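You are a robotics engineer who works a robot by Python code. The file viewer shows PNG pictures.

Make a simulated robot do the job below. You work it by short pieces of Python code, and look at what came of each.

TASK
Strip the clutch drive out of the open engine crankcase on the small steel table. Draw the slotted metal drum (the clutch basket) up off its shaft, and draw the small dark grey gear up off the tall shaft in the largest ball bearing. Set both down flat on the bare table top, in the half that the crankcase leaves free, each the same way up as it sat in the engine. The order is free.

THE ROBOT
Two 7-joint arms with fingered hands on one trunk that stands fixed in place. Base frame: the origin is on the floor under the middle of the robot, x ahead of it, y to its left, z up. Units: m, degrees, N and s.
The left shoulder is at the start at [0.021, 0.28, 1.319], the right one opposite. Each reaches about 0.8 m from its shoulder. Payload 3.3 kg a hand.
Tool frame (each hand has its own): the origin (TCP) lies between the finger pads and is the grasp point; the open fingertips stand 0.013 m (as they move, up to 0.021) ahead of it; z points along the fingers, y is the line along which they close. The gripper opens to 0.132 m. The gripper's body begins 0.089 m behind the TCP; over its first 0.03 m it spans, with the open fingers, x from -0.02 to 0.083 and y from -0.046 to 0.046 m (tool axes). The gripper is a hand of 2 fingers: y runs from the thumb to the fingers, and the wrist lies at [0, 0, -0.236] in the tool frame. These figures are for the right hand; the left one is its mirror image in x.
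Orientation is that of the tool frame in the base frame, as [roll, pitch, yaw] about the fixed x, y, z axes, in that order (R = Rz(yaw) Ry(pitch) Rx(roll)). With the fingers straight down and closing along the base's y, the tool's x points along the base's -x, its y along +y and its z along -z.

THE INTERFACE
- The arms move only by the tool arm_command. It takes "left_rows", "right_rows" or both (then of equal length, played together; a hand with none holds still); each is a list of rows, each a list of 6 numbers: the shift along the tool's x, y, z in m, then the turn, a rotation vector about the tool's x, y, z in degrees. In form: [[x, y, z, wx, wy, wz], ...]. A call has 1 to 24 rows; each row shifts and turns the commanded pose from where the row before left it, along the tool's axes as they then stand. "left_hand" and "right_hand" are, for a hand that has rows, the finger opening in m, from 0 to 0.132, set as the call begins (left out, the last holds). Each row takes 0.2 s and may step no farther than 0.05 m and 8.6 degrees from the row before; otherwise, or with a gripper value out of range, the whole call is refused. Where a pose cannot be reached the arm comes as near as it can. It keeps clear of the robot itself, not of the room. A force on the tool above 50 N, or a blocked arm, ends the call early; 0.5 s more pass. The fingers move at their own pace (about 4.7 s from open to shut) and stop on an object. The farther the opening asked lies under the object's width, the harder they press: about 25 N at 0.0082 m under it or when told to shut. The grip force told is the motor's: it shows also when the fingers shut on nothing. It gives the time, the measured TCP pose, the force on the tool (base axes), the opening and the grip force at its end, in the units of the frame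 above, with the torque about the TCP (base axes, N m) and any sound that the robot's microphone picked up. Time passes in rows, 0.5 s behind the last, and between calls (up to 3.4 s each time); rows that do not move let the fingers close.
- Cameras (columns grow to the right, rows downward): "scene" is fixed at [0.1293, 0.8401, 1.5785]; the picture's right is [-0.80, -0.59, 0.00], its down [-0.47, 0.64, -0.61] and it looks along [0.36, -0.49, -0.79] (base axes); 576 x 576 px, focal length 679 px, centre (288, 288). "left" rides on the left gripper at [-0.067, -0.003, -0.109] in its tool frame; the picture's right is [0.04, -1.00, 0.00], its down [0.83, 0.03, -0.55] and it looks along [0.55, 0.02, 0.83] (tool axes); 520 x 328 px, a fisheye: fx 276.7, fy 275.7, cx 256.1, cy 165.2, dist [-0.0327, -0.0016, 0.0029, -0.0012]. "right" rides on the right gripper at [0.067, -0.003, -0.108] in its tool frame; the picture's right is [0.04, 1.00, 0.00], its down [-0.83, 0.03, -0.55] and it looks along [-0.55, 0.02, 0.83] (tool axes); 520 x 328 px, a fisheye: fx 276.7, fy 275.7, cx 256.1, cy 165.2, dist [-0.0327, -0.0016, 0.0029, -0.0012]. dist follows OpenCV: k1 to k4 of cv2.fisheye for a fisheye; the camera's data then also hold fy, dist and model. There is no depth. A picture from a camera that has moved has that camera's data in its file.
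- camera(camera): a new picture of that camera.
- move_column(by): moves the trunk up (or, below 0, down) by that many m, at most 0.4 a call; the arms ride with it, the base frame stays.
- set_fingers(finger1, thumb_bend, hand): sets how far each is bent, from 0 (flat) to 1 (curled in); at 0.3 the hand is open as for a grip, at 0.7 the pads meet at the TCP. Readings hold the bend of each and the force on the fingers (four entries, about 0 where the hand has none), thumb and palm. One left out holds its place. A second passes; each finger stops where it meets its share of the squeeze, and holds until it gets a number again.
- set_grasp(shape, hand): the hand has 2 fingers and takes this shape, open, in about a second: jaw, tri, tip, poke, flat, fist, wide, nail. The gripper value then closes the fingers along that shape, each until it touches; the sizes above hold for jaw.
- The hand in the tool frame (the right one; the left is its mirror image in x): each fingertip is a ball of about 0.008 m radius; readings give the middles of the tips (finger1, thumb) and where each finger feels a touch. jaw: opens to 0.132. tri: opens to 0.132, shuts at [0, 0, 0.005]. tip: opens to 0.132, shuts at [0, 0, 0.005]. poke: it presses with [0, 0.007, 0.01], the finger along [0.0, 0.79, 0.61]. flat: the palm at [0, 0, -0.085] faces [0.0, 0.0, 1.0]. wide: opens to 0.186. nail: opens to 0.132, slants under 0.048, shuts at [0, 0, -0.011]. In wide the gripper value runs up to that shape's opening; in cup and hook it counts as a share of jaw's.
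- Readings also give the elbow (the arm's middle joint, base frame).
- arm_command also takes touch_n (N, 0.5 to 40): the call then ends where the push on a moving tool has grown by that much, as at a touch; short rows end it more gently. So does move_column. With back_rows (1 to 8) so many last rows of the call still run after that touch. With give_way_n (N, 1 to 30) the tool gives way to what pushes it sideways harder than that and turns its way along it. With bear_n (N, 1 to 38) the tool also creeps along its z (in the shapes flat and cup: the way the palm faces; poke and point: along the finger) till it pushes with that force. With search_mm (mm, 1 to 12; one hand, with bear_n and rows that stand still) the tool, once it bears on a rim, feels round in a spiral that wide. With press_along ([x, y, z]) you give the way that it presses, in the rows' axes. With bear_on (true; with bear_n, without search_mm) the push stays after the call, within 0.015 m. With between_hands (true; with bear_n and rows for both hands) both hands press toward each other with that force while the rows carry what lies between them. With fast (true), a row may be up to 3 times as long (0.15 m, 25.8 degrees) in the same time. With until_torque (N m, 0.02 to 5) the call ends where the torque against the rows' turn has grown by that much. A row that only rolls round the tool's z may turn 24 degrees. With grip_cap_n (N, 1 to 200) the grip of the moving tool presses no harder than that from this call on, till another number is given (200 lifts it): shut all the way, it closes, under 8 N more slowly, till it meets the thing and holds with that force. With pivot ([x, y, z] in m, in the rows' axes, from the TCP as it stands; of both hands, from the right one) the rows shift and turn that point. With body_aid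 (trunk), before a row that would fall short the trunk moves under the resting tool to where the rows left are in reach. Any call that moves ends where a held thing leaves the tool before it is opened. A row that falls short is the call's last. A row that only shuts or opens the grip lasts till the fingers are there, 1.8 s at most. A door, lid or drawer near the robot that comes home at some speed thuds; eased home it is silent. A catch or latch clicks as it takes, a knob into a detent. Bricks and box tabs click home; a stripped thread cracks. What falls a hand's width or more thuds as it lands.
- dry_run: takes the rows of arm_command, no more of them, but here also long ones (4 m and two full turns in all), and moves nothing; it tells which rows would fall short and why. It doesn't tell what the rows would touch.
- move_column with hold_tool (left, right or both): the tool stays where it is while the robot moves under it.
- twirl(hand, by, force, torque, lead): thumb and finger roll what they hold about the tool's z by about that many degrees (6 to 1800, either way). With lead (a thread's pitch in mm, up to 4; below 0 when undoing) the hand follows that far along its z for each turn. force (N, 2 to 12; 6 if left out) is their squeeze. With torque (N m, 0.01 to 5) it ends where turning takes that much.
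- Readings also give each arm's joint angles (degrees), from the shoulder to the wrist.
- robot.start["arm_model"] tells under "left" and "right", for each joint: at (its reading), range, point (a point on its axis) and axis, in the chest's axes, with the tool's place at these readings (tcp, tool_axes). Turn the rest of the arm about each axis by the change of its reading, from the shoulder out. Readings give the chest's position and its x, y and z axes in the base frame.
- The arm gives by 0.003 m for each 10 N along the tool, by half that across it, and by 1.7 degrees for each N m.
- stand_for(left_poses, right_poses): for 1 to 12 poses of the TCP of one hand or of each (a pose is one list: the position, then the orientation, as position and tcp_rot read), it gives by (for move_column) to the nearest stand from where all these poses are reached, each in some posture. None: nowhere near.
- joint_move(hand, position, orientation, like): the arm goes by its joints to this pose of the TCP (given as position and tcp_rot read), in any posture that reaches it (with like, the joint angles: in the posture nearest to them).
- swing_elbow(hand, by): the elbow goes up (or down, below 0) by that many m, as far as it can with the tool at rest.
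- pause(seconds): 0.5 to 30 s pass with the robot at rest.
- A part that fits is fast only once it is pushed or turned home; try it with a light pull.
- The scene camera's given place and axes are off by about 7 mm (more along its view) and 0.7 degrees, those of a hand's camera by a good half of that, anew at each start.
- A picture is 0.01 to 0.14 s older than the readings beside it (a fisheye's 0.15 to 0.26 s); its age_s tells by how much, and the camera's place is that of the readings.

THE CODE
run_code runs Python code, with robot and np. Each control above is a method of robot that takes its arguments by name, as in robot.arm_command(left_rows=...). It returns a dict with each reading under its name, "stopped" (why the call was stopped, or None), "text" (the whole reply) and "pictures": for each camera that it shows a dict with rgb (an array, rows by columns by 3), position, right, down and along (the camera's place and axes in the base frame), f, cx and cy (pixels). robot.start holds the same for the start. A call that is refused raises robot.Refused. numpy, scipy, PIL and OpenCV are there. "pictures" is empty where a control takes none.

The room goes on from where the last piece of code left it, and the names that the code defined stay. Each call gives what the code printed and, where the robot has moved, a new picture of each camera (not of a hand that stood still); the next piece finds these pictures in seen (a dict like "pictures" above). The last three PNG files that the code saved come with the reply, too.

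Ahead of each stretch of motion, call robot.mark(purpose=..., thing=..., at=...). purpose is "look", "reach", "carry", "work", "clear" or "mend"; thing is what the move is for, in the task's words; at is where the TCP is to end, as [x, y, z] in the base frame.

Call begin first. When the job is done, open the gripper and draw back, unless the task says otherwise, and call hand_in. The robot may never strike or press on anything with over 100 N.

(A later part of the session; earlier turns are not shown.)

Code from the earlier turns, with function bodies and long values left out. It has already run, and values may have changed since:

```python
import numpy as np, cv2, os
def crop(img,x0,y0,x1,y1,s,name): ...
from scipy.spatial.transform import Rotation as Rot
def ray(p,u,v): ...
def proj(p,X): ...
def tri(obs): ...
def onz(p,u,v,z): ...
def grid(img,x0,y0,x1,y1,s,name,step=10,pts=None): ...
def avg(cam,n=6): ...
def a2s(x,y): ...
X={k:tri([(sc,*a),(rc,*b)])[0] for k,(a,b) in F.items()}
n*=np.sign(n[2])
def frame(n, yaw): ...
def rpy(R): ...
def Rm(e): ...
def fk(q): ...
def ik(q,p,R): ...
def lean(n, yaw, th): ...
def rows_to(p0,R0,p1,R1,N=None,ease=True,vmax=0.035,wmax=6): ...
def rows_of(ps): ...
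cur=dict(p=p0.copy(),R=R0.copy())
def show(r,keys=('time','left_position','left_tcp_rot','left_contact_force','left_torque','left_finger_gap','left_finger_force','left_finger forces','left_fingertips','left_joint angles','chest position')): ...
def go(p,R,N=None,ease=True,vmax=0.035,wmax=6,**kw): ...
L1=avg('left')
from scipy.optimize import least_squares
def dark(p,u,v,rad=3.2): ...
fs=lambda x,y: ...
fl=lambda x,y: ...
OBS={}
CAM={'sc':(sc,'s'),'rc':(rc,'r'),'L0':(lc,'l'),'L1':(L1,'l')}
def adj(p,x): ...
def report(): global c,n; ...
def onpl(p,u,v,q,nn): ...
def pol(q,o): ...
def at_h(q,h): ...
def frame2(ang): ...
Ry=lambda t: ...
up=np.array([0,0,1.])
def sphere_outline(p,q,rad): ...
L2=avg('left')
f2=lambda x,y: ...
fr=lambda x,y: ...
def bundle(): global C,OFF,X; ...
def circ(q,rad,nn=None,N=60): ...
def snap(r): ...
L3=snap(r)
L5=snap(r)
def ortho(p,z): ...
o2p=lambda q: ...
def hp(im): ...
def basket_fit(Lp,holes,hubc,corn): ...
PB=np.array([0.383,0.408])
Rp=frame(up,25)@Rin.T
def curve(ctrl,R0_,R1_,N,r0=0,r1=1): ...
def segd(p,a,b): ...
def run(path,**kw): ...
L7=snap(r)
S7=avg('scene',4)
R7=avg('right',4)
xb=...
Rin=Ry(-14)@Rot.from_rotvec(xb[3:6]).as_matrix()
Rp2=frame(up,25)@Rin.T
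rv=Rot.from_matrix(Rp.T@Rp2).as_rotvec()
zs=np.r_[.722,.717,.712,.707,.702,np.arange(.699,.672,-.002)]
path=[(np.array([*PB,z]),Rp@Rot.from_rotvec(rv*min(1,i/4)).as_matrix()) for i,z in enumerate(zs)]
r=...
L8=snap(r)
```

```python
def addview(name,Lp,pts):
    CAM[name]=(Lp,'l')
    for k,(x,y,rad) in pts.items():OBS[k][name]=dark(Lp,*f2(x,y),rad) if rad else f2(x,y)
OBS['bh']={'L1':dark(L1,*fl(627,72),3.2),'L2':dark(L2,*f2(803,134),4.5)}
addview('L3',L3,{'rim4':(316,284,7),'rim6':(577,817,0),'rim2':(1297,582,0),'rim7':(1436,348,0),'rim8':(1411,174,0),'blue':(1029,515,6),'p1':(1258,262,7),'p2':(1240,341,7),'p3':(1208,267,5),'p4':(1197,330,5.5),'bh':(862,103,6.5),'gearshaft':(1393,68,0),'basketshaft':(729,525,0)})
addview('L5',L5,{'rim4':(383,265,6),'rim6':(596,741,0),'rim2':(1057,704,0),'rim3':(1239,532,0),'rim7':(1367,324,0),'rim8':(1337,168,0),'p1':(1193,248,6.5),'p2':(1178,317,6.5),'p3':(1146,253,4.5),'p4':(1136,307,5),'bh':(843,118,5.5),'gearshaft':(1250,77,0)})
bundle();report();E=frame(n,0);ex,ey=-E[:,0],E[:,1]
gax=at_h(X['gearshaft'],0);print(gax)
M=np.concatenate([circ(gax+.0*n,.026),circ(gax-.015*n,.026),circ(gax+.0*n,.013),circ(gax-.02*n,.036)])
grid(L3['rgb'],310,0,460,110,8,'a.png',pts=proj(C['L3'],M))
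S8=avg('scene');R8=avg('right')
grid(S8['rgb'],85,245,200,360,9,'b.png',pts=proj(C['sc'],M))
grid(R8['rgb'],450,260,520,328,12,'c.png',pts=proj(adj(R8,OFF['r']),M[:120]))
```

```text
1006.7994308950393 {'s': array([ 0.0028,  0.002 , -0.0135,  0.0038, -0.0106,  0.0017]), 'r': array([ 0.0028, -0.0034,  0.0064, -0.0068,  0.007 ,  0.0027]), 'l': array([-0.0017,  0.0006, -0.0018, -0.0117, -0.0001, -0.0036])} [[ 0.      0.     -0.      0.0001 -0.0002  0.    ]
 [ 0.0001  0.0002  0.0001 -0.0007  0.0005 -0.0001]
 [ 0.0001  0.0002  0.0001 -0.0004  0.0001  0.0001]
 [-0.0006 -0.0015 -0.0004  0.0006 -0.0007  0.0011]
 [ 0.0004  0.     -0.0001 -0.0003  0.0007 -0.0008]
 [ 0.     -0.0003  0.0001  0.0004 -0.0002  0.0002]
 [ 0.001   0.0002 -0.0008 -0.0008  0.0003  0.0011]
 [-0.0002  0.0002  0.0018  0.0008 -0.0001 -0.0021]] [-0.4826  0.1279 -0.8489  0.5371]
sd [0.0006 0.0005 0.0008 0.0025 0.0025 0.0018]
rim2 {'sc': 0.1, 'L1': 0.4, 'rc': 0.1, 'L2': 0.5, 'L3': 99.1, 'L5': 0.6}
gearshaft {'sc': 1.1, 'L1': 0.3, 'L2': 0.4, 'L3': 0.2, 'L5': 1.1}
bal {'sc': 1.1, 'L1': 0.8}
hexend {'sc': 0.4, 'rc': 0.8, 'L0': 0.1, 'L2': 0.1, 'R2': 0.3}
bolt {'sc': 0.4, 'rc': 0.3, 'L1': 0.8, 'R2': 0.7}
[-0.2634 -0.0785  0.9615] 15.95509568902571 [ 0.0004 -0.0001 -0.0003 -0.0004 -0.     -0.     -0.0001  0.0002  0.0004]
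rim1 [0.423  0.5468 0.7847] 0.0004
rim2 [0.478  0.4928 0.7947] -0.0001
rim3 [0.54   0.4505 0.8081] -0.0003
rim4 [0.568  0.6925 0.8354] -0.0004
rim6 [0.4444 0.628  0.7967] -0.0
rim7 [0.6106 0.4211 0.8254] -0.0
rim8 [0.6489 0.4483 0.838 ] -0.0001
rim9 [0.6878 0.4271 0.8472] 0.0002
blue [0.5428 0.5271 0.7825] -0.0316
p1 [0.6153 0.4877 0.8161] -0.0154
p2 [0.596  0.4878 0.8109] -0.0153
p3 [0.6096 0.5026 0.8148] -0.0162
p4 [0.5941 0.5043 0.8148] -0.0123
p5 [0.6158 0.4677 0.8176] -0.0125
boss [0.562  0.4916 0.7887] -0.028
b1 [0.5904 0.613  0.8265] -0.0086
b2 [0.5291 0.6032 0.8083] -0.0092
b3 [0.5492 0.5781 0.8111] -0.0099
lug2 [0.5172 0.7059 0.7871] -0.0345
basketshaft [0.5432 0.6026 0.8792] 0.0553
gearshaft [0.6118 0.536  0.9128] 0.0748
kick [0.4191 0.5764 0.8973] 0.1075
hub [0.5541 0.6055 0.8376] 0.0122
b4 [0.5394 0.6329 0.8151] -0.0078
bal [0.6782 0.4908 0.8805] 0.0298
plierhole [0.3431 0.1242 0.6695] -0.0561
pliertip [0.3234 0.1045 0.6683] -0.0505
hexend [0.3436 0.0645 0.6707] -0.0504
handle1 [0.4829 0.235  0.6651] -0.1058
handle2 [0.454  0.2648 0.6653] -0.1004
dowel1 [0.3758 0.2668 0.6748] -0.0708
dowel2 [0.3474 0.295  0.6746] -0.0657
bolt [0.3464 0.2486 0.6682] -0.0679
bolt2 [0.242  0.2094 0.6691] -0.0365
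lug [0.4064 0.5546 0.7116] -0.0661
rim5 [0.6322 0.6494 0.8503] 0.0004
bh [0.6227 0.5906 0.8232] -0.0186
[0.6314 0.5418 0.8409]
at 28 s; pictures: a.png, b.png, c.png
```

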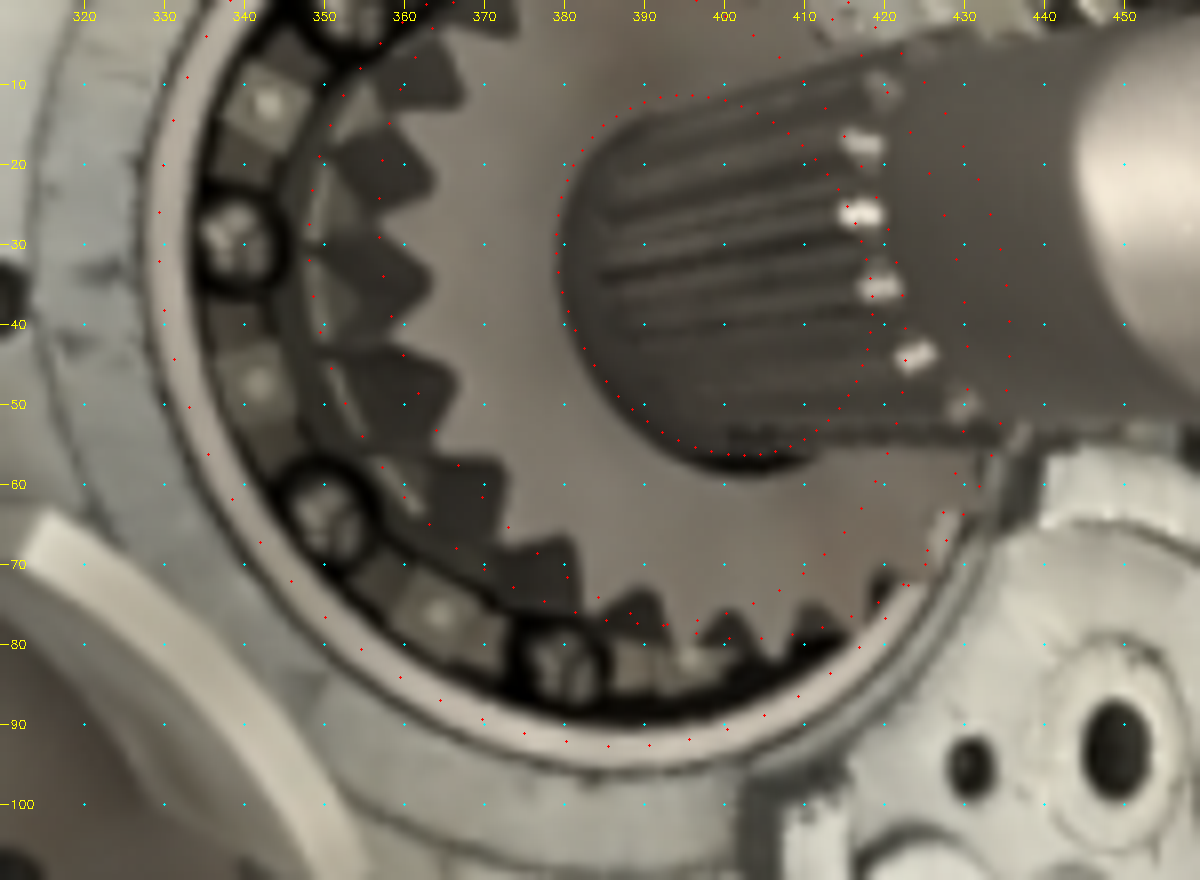

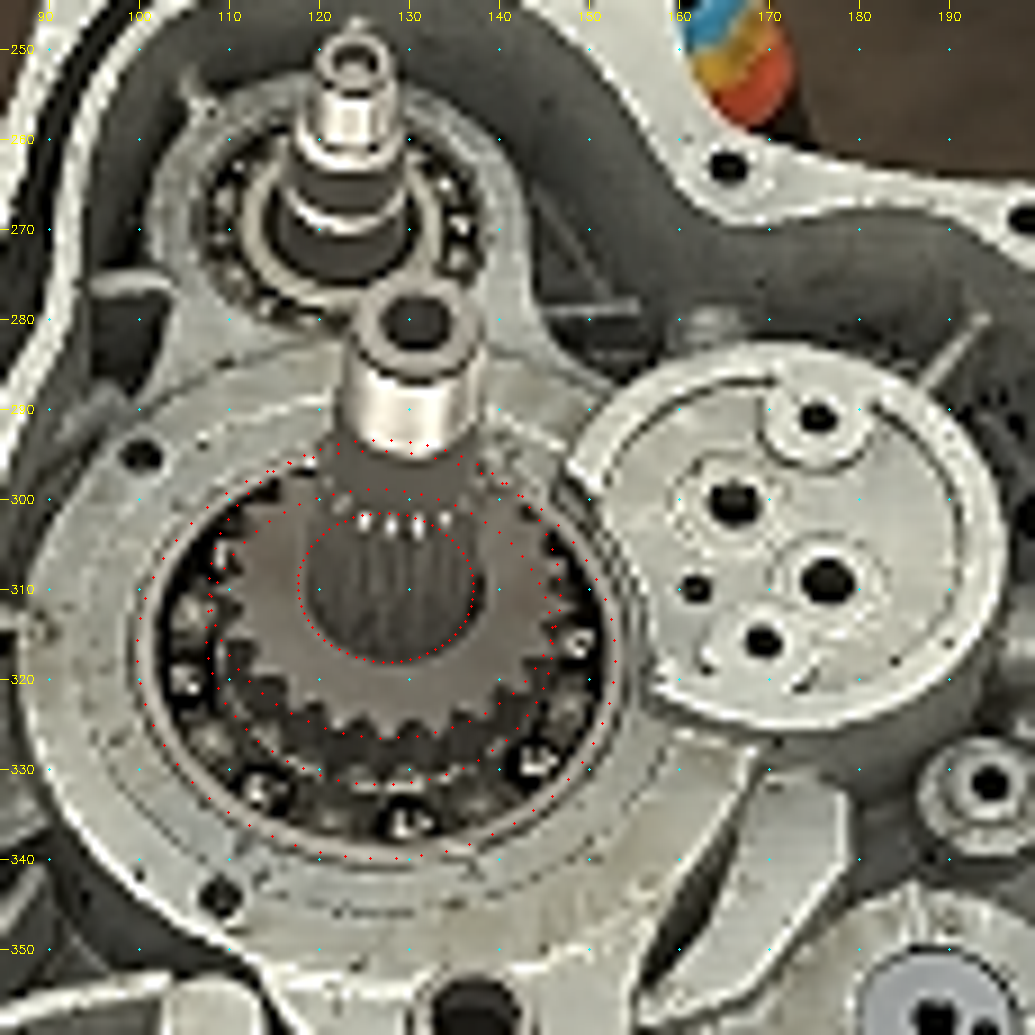

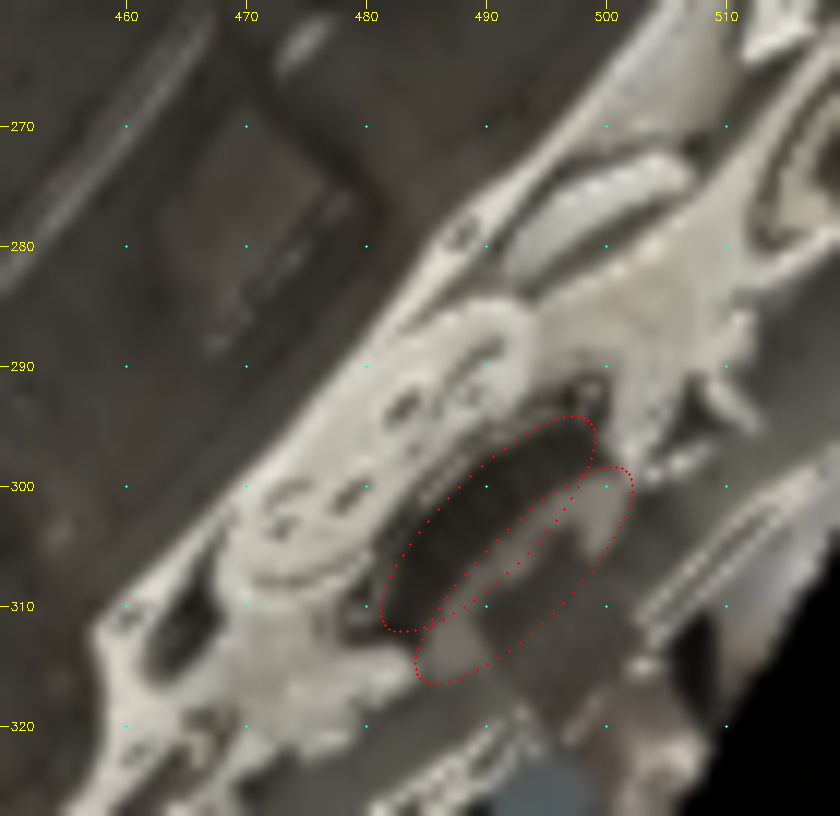

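```python
OBS['rim3']['L3']=OBS['rim2'].pop('L3')
import io,contextlib
bundle()
with contextlib.redirect_stdout(io.StringIO()):report()
E=frame(n,0);ex,ey=-E[:,0],E[:,1];gax=at_h(X['gearshaft'],0);bax=at_h(X['basketshaft'],0);print(n,gax)
Rg=frame2(113)@Ry(22)
gg=gax-0.0065*n-0.005*Rg[:,2]
cur['p']=np.array(r['left_position']);cur['R']=Rm(r['left_tcp_rot'])
p1=cur['p']+0.06*up
near=gg+0.035*n
path=curve([p1,p1+[0,0,.16],[.48,.47,.98],near+0.11*n-0.03*ex,near],cur['R'],Rg,21,0.05,.8)
obst={'kick':(X['kick'],X['kick']-.12*n),'crank':(X['gearshaft'],gax),'main':(X['basketshaft'],bax),'bal':(X['bal'],X['bal']-.05*n),'ears':(np.array([.4073,.5232,.776]),np.array([.4584,.4733,.786])),'rim':(X['rim2'],X['rim7'])}
HP=np.array([[0,s*y,z] for s in(1,-1) for y,z in((.043,.005),(.054,-.018),(.057,-.033),(.058,-.048),(.045,-.07))]+[[x,y,-.087] for x in(-.08,-.05,-.02,.02) for y in(-.04,0,.04)])
for p,R in path[::2]+[path[-1],(gg,Rg)]:
    print(p,{k:float(round(segd(p+HP@R.T,*v),3)) for k,v in obst.items()})
print(robot.dry_run(left_rows=rows_of([(cur['p'],cur['R'])]+path+[(gg,Rg),(gg+.11*n,Rg)]))['text'])
print(np.linalg.norm(np.array(rows_of(path))[:,:3],axis=1).max())
```

```text
77.69752400192246 {'s': array([ 0.003 ,  0.0021, -0.0134,  0.0039, -0.0109,  0.0018]), 'r': array([ 0.0031, -0.0033,  0.0063, -0.0067,  0.0068,  0.0027]), 'l': array([-0.0017,  0.0006, -0.0018, -0.0116, -0.0003, -0.0037])} [[ 0.      0.     -0.      0.0001 -0.0002  0.    ]
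 [ 0.0001  0.0002  0.0001 -0.0007  0.0005 -0.0001]
 [ 0.0001  0.0002  0.0001 -0.0004  0.0001  0.0001]
 [-0.0006 -0.0015 -0.0004  0.0007 -0.0008  0.0013]
 [ 0.0004  0.     -0.0002 -0.0004  0.0007 -0.0007]
 [ 0.     -0.0003  0.0001  0.0005 -0.0002  0.0002]
 [ 0.0011  0.0002 -0.0007 -0.0006  0.0003  0.0007]
 [-0.0003  0.0002  0.0018  0.0006  0.     -0.0018]] [-0.4963  0.1001 -0.8468  0.554 ]
sd [0.0006 0.0005 0.0008 0.0025 0.0025 0.0018]
gearshaft {'sc': 1.1, 'L1': 0.3, 'L2': 0.4, 'L3': 0.2, 'L5': 1.1}
bal {'sc': 1.1, 'L1': 0.8}
hexend {'sc': 0.4, 'rc': 0.9, 'L0': 0.1, 'L2': 0.1, 'R2': 0.3}
bolt {'sc': 0.4, 'rc': 0.3, 'L1': 0.8, 'R2': 0.7}
[-0.2623 -0.0782  0.9618] [0.6314 0.5418 0.8409]
[0.3845 0.4081 0.7503] {'kick': 0.11, 'crank': 0.214, 'main': 0.186, 'bal': 0.248, 'ears': 0.079, 'rim': 0.089}
[0.3847 0.4082 0.7611] {'kick': 0.109, 'crank': 0.212, 'main': 0.185, 'bal': 0.247, 'ears': 0.084, 'rim': 0.097}
[0.3869 0.4097 0.7903] {'kick': 0.106, 'crank': 0.208, 'main': 0.186, 'bal': 0.248, 'ears': 0.08, 'rim': 0.117}
[0.3955 0.4153 0.8326] {'kick': 0.112, 'crank': 0.205, 'main': 0.191, 'bal': 0.252, 'ears': 0.083, 'rim': 0.111}
[0.4157 0.4285 0.8801] {'kick': 0.107, 'crank': 0.203, 'main': 0.197, 'bal': 0.255, 'ears': 0.103, 'rim': 0.114}
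[0.4505 0.4512 0.9214] {'kick': 0.088, 'crank': 0.182, 'main': 0.16, 'bal': 0.225, 'ears': 0.132, 'rim': 0.128}
[0.4969 0.4806 0.9443] {'kick': 0.091, 'crank': 0.133, 'main': 0.118, 'bal': 0.179, 'ears': 0.162, 'rim': 0.135}
[0.5455 0.5088 0.9413] {'kick': 0.112, 'crank': 0.084, 'main': 0.079, 'bal': 0.129, 'ears': 0.183, 'rim': 0.126}
[0.5842 0.5274 0.9183] {'kick': 0.121, 'crank': 0.048, 'main': 0.055, 'bal': 0.082, 'ears': 0.194, 'rim': 0.112}
[0.6083 0.5357 0.8916] {'kick': 0.123, 'crank': 0.042, 'main': 0.047, 'bal': 0.051, 'ears': 0.187, 'rim': 0.101}
[0.6196 0.5382 0.8746] {'kick': 0.128, 'crank': 0.043, 'main': 0.044, 'bal': 0.041, 'ears': 0.179, 'rim': 0.093}
[0.6211 0.5384 0.8722] {'kick': 0.128, 'crank': 0.043, 'main': 0.045, 'bal': 0.04, 'ears': 0.178, 'rim': 0.092}
[0.6302 0.5412 0.8385] {'kick': 0.128, 'crank': 0.02, 'main': 0.039, 'bal': 0.04, 'ears': 0.159, 'rim': 0.077}
every row is in reach
left fingertips at the last pose, as now bent (base frame): [[0.578, 0.594, 0.936], [0.629, 0.472, 0.941]]
0.030086079152015655
at 28 s; pictures: scene
```

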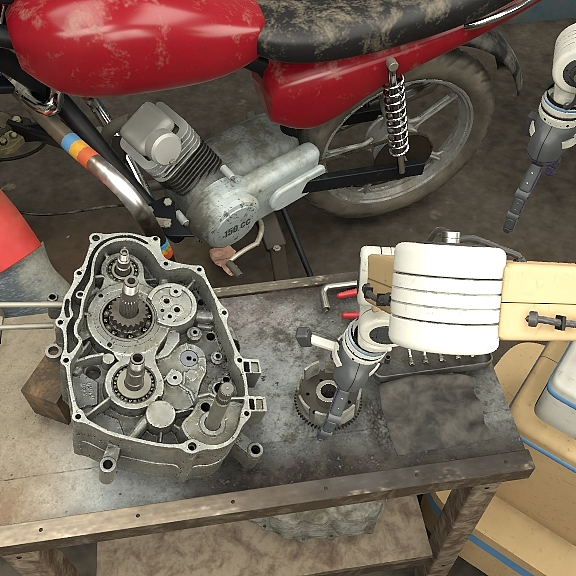

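```python
robot.mark(purpose='clear',thing='clutch basket',at=[float(v) for v in p1])
r=go(p1,cur['R'],N=3,ease=False)
if not r['stopped']:
    robot.mark(purpose='reach',thing='small dark grey gear',at=[float(v) for v in gg])
    r=run(path,left_hand=0.072);print(near,rpy(Rg))
L9=snap(r)
M=np.concatenate([circ(gax+.0*n,.026),circ(gax+.0*n,.013),circ(gax-.02*n,.036),circ(X['gearshaft'],.01),list(X.values())])
grid(L9['rgb'],0,0,520,328,2.8,'a.png',step=20,pts=proj(adj(L9,OFF['l']),M))
```

```text
stopped: None
{'time': 28.9, 'left_position': [0.3822, 0.4081, 0.7481], 'left_tcp_rot': [-178.3, 15.2, -153.5], 'left_contact_force': [0.5, -0.2, 0.2], 'left_torque': [-0.02, 0.01, -0.03], 'left_finger_gap': 0.1168, 'left_finger_force': 0.1, 'left_finger forces': [0.0, 0.0, 0.0, 0.0, 0.0, 0.0], 'left_fingertips': [[0.0001, 0.0663, 0.0048], [-0.0003, -0.0674, 0.0041]], 'left_joint angles': [-39.4, 131.5, 21.1, 124.1, -46.8, -7.7, -93.1], 'chest position': [0.0226, 0.0018, 1.0488]}
stopped: None
{'time': 33.6, 'left_position': [0.6201, 0.5386, 0.8697], 'left_tcp_rot': [-178.0, 37.7, -155.4], 'left_contact_force': [-0.5, 0.3, 0.2], 'left_torque': [0.0, 0.0, -0.02], 'left_finger_gap': 0.0723, 'left_finger_force': 0.0, 'left_finger forces': [0.0, 0.1, 0.0, 0.0, 0.0, 0.0], 'left_fingertips': [[-0.0002, 0.0439, 0.0047], [0.0, -0.0452, 0.0045]], 'left_joint angles': [-48.8, 142.1, 22.6, 68.4, -33.1, 10.3, -119.3], 'chest position': [0.0237, 0.0025, 1.0502]}
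[0.6211 0.5384 0.8722] [-177.5821   37.7507 -155.1828]
at 34 s; pictures: scene, left, a.png
```

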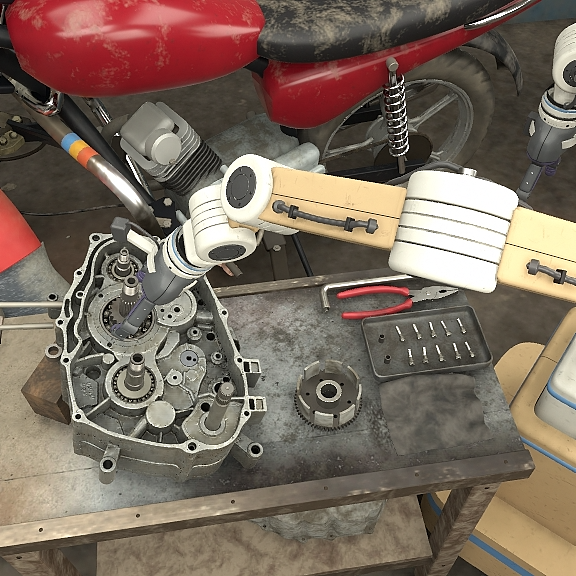

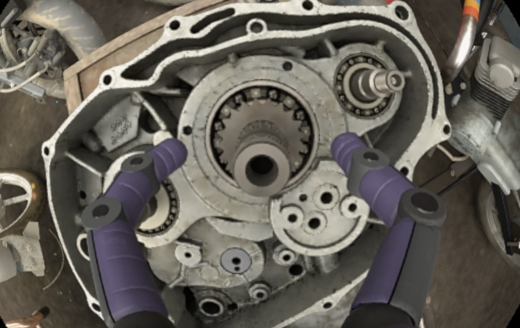

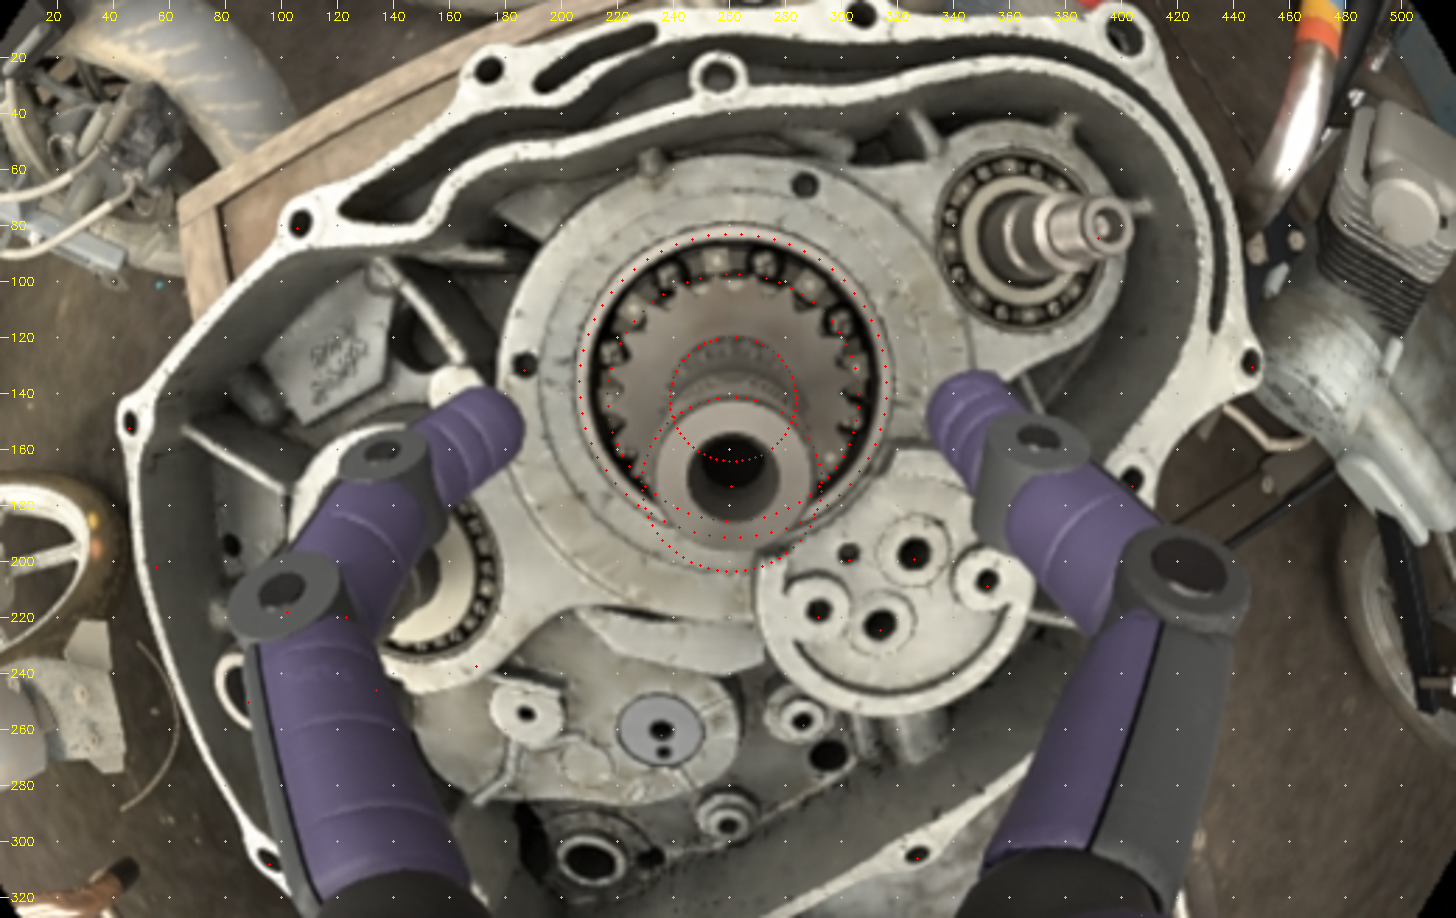

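```python
def pnp(Lp,pts):
    a=adj(Lp,OFF['l']);tp,tR=Lp['tcp']
    ob=np.array([dark(Lp,*f2(x,y),rad) if rad else f2(x,y) for k,(x,y,rad) in pts.items()]);Xs=np.array([X[k] for k in pts])
    T=lambda x,Q:(Q-tp)@Rot.from_rotvec(x[3:]).as_matrix().T+tp+x[:3]
    s=least_squares(lambda x:np.r_[((proj(a,T(x,Xs))-ob)/.4).ravel(),x[3:]/.004],np.zeros(6),x_scale=.001,loss='soft_l1')
    print(s.x[:3],np.degrees(s.x[3:]),(s.fun[:-3]*.4).round(1));return lambda Q:T(s.x,Q)
T=pnp(L9,{'rim5':(299,223,6.5),'rim4':(130,422,0),'bh':(525,365,6.5),'p1':(914,553,8),'p2':(880,623,8),'p3':(849,553,5),'p4':(819,609,6),'p5':(987,579,6),'blue':(660,730,6),'rim8':(1132,480,6),'rim9':(1250,362,0),'rim3':(917,853,0),'gearshaft':(733,477,0)})
cur['p']=np.array(r['left_position']);cur['R']=Rm(r['left_tcp_rot'])
gg=T(gax-0.0068*n)-Rg@np.array([0,-.0006,.0046]);print(gg)
r=go(gg,Rg,N=9,ease=False,touch_n=6)
L10=snap(r)
grid(L10['rgb'],0,0,520,328,2.8,'a.png',step=20,pts=proj(adj(L10,OFF['l']),T(M)))
```

```text
[ 0.0012  0.0004 -0.0005] [ 0.0731 -0.084  -0.0004] [-0.6 -0.1  0.2  0.6  0.1 -0.2 -0.1 -0.  -0.  -0.1  0.1 -0.1 -0.1  0.1
 -0.  -0.1  0.1 -0.1 -0.2  0.4  0.3  0.4  0.1  0.1  0.  -0.2]
[0.6316 0.5422 0.8374]
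stopped: None
{'time': 35.7, 'left_position': [0.6324, 0.5423, 0.8402], 'left_tcp_rot': [-177.4, 37.9, -154.9], 'left_contact_force': [-1.0, -0.2, 3.2], 'left_torque': [0.1, 0.11, 0.07], 'left_finger_gap': 0.0724, 'left_finger_force': 0.1, 'left_finger forces': [3.2, 0.0, 0.0, 0.0, 0.1, 0.1], 'left_fingertips': [[-0.0002, 0.0439, 0.0047], [0.0, -0.0452, 0.0045]], 'left_joint angles': [-55.4, 143.1, 23.1, 63.2, -29.2, 10.6, -118.5], 'chest position': [0.0232, 0.002, 1.0503]}
at 36 s; pictures: scene, left, a.png
```

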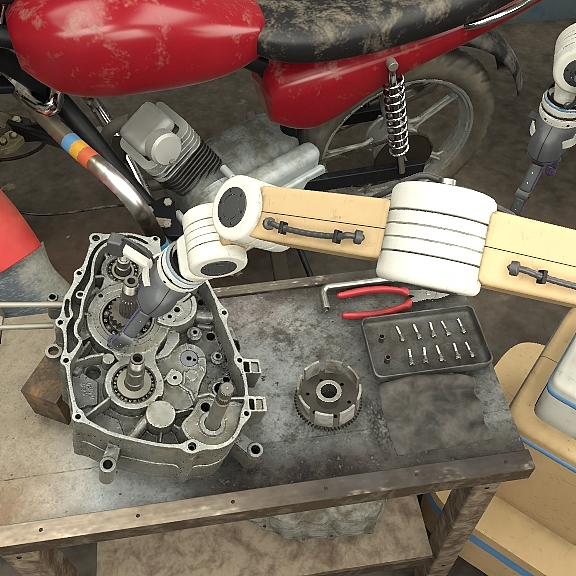

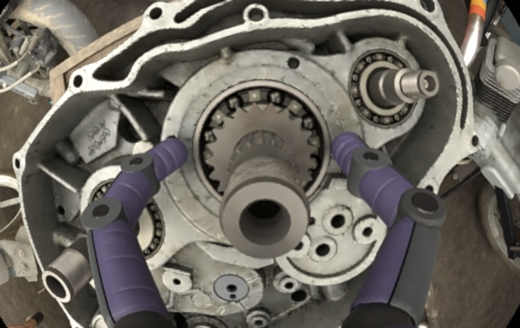

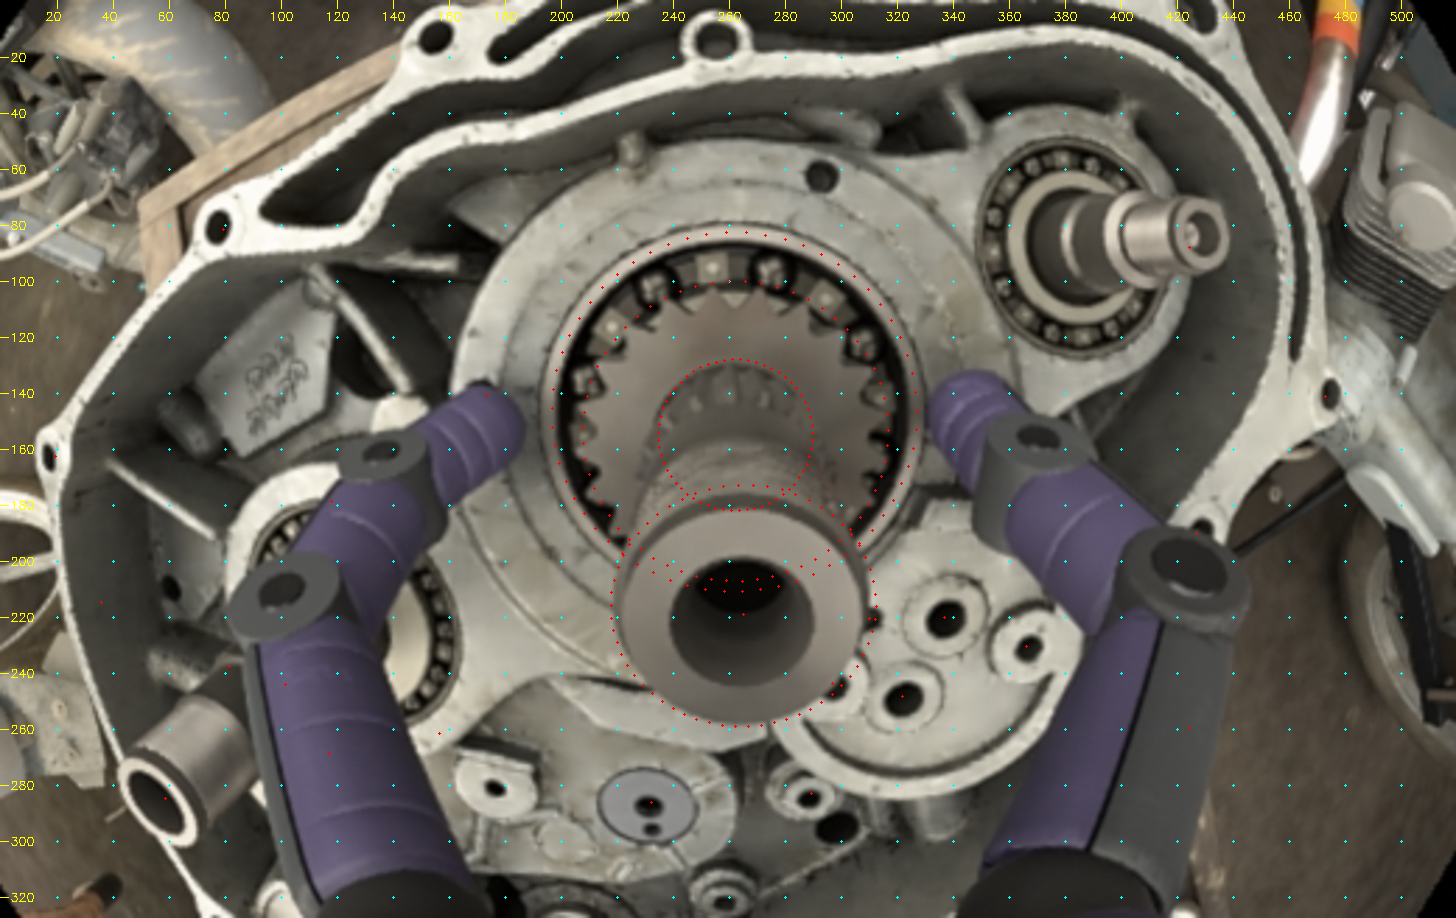

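```python
print(r['text'][:520])
T2=pnp(L10,{'rim5':(218,227,0),'rim4':(49,457,0),'p1':(945,619,9),'p2':(903,699,9),'p5':(1028,649,7),'blue':(649,805,0),'rim9':(1330,393,0),'gearshaft':(742,621,0),'basketshaft':(160,801,0),'boss':(809,799,0)})
tp,tR=L10['tcp'];g2=T2(gax);n2=T2(gax+n)-g2
F_=frame2(113)
for t in r['left_fingertips']+[q for q in r.get('left_touch',[]) if q]: print(F_.T@(tp+tR@np.array(t)-g2))
print(n2)
S10=avg('scene');R10=avg('right')
grid(S10['rgb'],85,270,200,380,9,'b.png')
grid(R10['rgb'],450,260,520,328,12,'c.png')
```

```text
time: 35.7
left_position: [0.6324, 0.5423, 0.8402]
left_tcp_rot: [-177.4, 37.9, -154.9]
left_contact_force: [-1.0, -0.2, 3.2]
left_torque: [0.1, 0.11, 0.07]
left_finger_gap: 0.0724
left_finger_force: 0.1
left_shape: jaw
left_bend: [0.48, 0.48]
left_finger forces: [3.2, 0.0, 0.0, 0.0, 0.1, 0.1]
left_fingertips: [[-0.0002, 0.0439, 0.0047], [0.0, -0.0452, 0.0045]]
left_touch: [[0.005, 0.0461, 0.0143], -]
left_joint angles: [-55.4, 143.1, 23.1, 63.2, -29.2, 10.6, -118.5]
left_elbow: [0.2584, 0.4451, 1.1451]
right_posit
[0.001  0.0005 0.0012] [ 0.1055 -0.0775 -0.046 ] [-0.1  0.1  0.5 -0.  -0.2  0.  -0.1 -0.1 -0.1 -0.   0.2  0.1  0.1  1.3
  0.  -0.1 -0.7  0.4  0.8 -0.9]
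[-0.0014  0.044   0.0061]
[-0.0014 -0.0451  0.0059]
[-0.0002  0.0461  0.017 ]
[-0.2637 -0.0798  0.9613]
at 36 s; pictures: b.png, c.png
```

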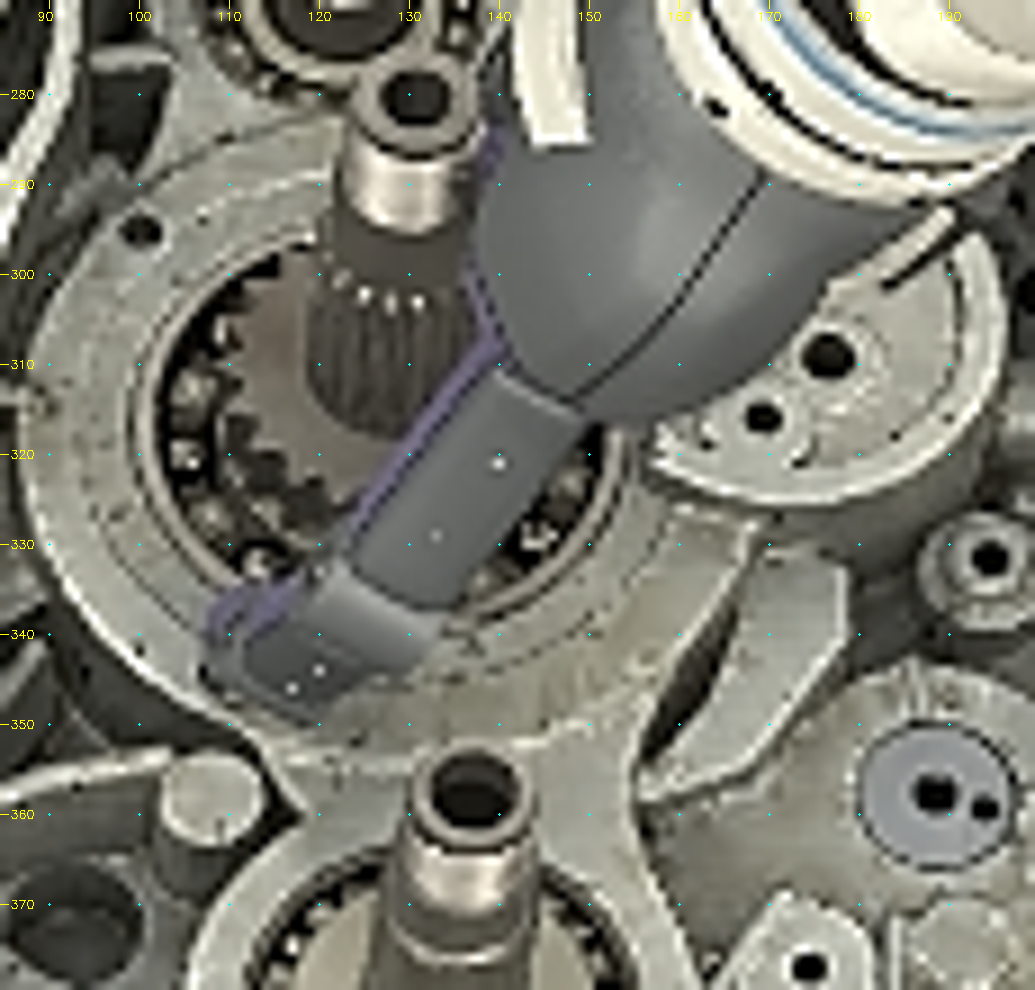

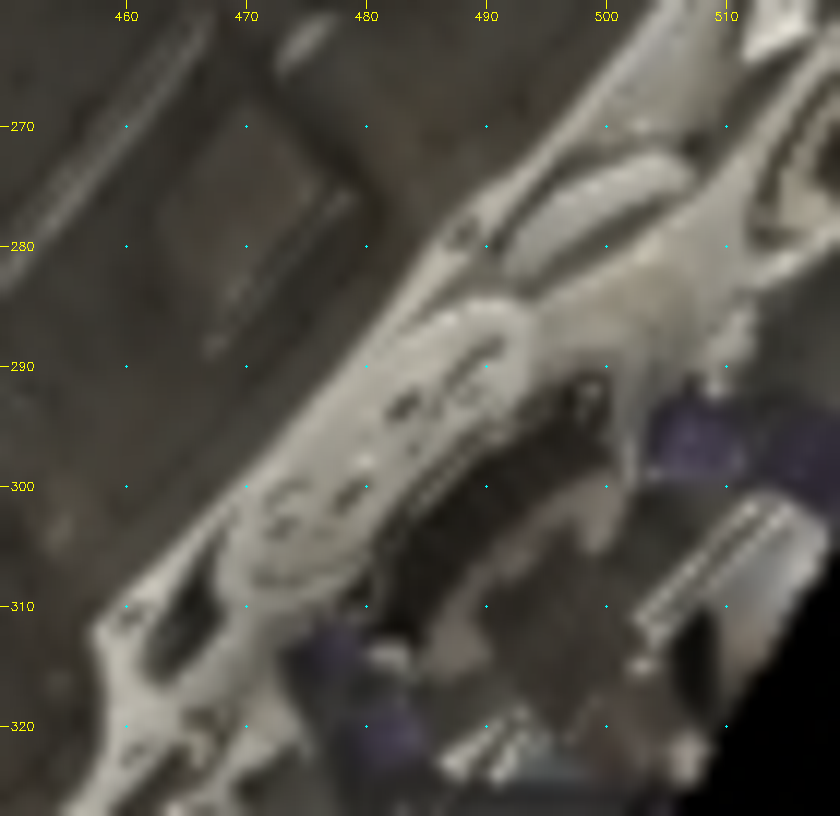

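```python
gg2=gg+0.0013*n+0.001*F_[:,0]
robot.mark(purpose='reach',thing='small dark grey gear',at=[float(v) for v in gg2])
r=run([(gg,Rg)]+[(gg2,Rg)]*8,left_hand=0.030);print(r['left_touch'],r.get('left_mean force'))
L11=snap(r)
grid(L11['rgb'],120,50,400,270,5,'a.png',step=20)
```

```text
stopped: None
{'time': 37.4, 'left_position': [0.6326, 0.5419, 0.8394], 'left_tcp_rot': [-177.5, 37.8, -155.1], 'left_contact_force': [2.0, -0.2, 1.9], 'left_torque': [0.12, 0.04, 0.02], 'left_finger_gap': 0.0448, 'left_finger_force': 24.6, 'left_finger forces': [25.2, 0.0, 0.1, 0.0, 24.0, 0.1], 'left_fingertips': [[0.0001, 0.0293, 0.0045], [0.0001, -0.0302, 0.004]], 'left_joint angles': [-55.2, 143.0, 23.0, 63.8, -29.2, 10.3, -118.5], 'chest position': [0.0238, 0.0021, 1.0502]}
[[0.0008, 0.026, 0.0057], [-0.001, -0.0252, 0.0042]] [0.37, -0.02, 2.49]
at 37 s; pictures: scene, left, a.png
```

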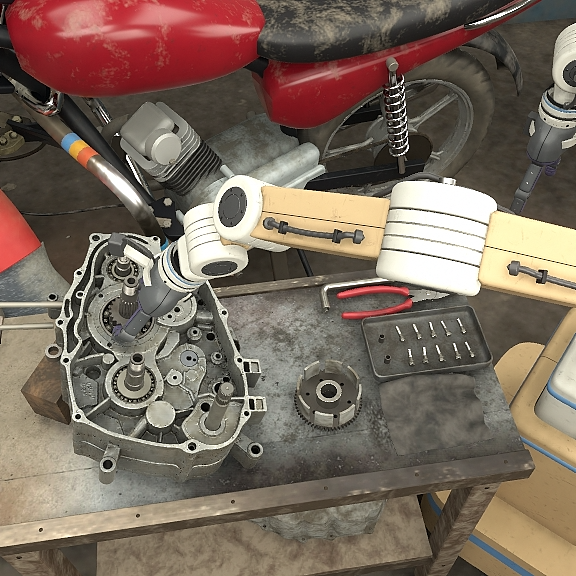

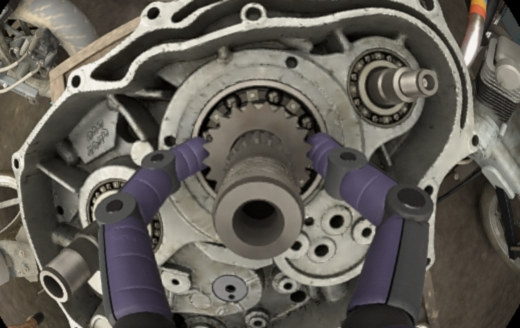

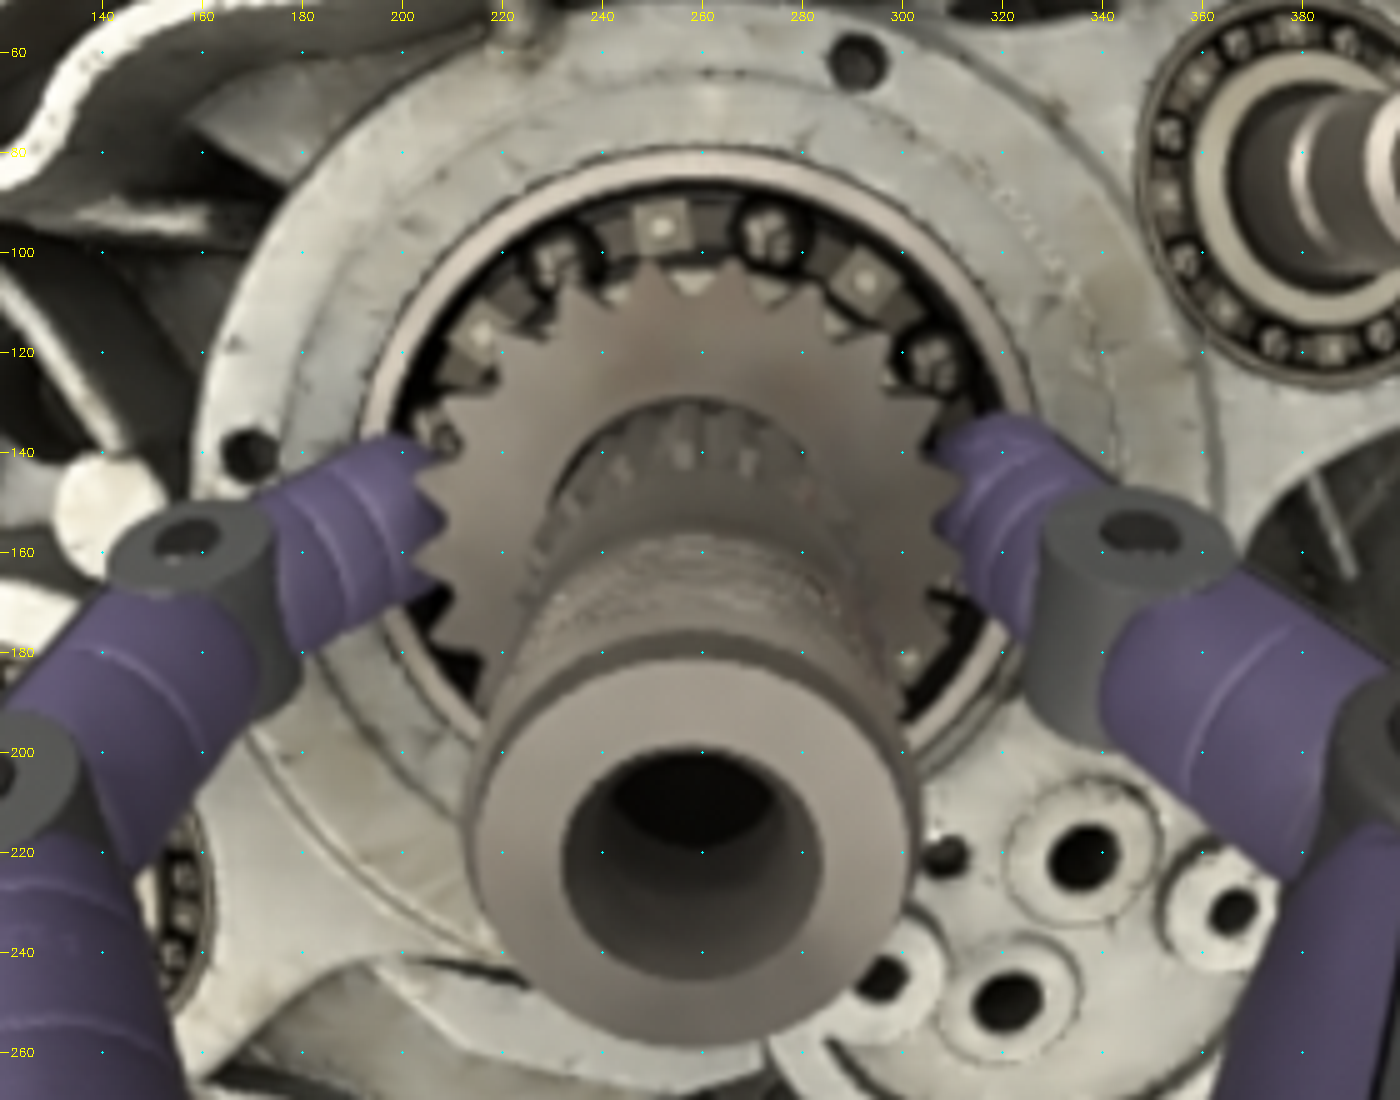

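```python
top=gg2+0.112*n
robot.mark(purpose='work',thing='small dark grey gear',at=[float(v) for v in top])
r=go(top,Rg,N=23,ease=False,touch_n=15);print(r.get('left_touch'),top)
L12=snap(r);S12=avg('scene',4)
grid(L12['rgb'],120,50,400,270,5,'a.png',step=20)
grid(S12['rgb'],85,220,200,340,8,'b.png')
```

```text
stopped: None
{'time': 42.5, 'left_position': [0.6007, 0.5342, 0.9459], 'left_tcp_rot': [-177.3, 37.8, -155.0], 'left_contact_force': [-0.6, 0.0, -1.7], 'left_torque': [-0.01, 0.01, 0.02], 'left_finger_gap': 0.0451, 'left_finger_force': 26.0, 'left_finger forces': [23.8, 0.0, 0.0, 0.1, 23.8, 0.0], 'left_fingertips': [[0.0001, 0.0293, 0.0045], [0.0001, -0.0302, 0.004]], 'left_joint angles': [-37.9, 140.5, 26.6, 71.1, -44.7, 13.8, -123.9], 'chest position': [0.0237, 0.0026, 1.05]}
[[0.0016, 0.0242, 0.004], [-0.0014, -0.0247, 0.0044]] [0.601  0.533  0.9461]
at 43 s; pictures: scene, left, a.png, b.png
```

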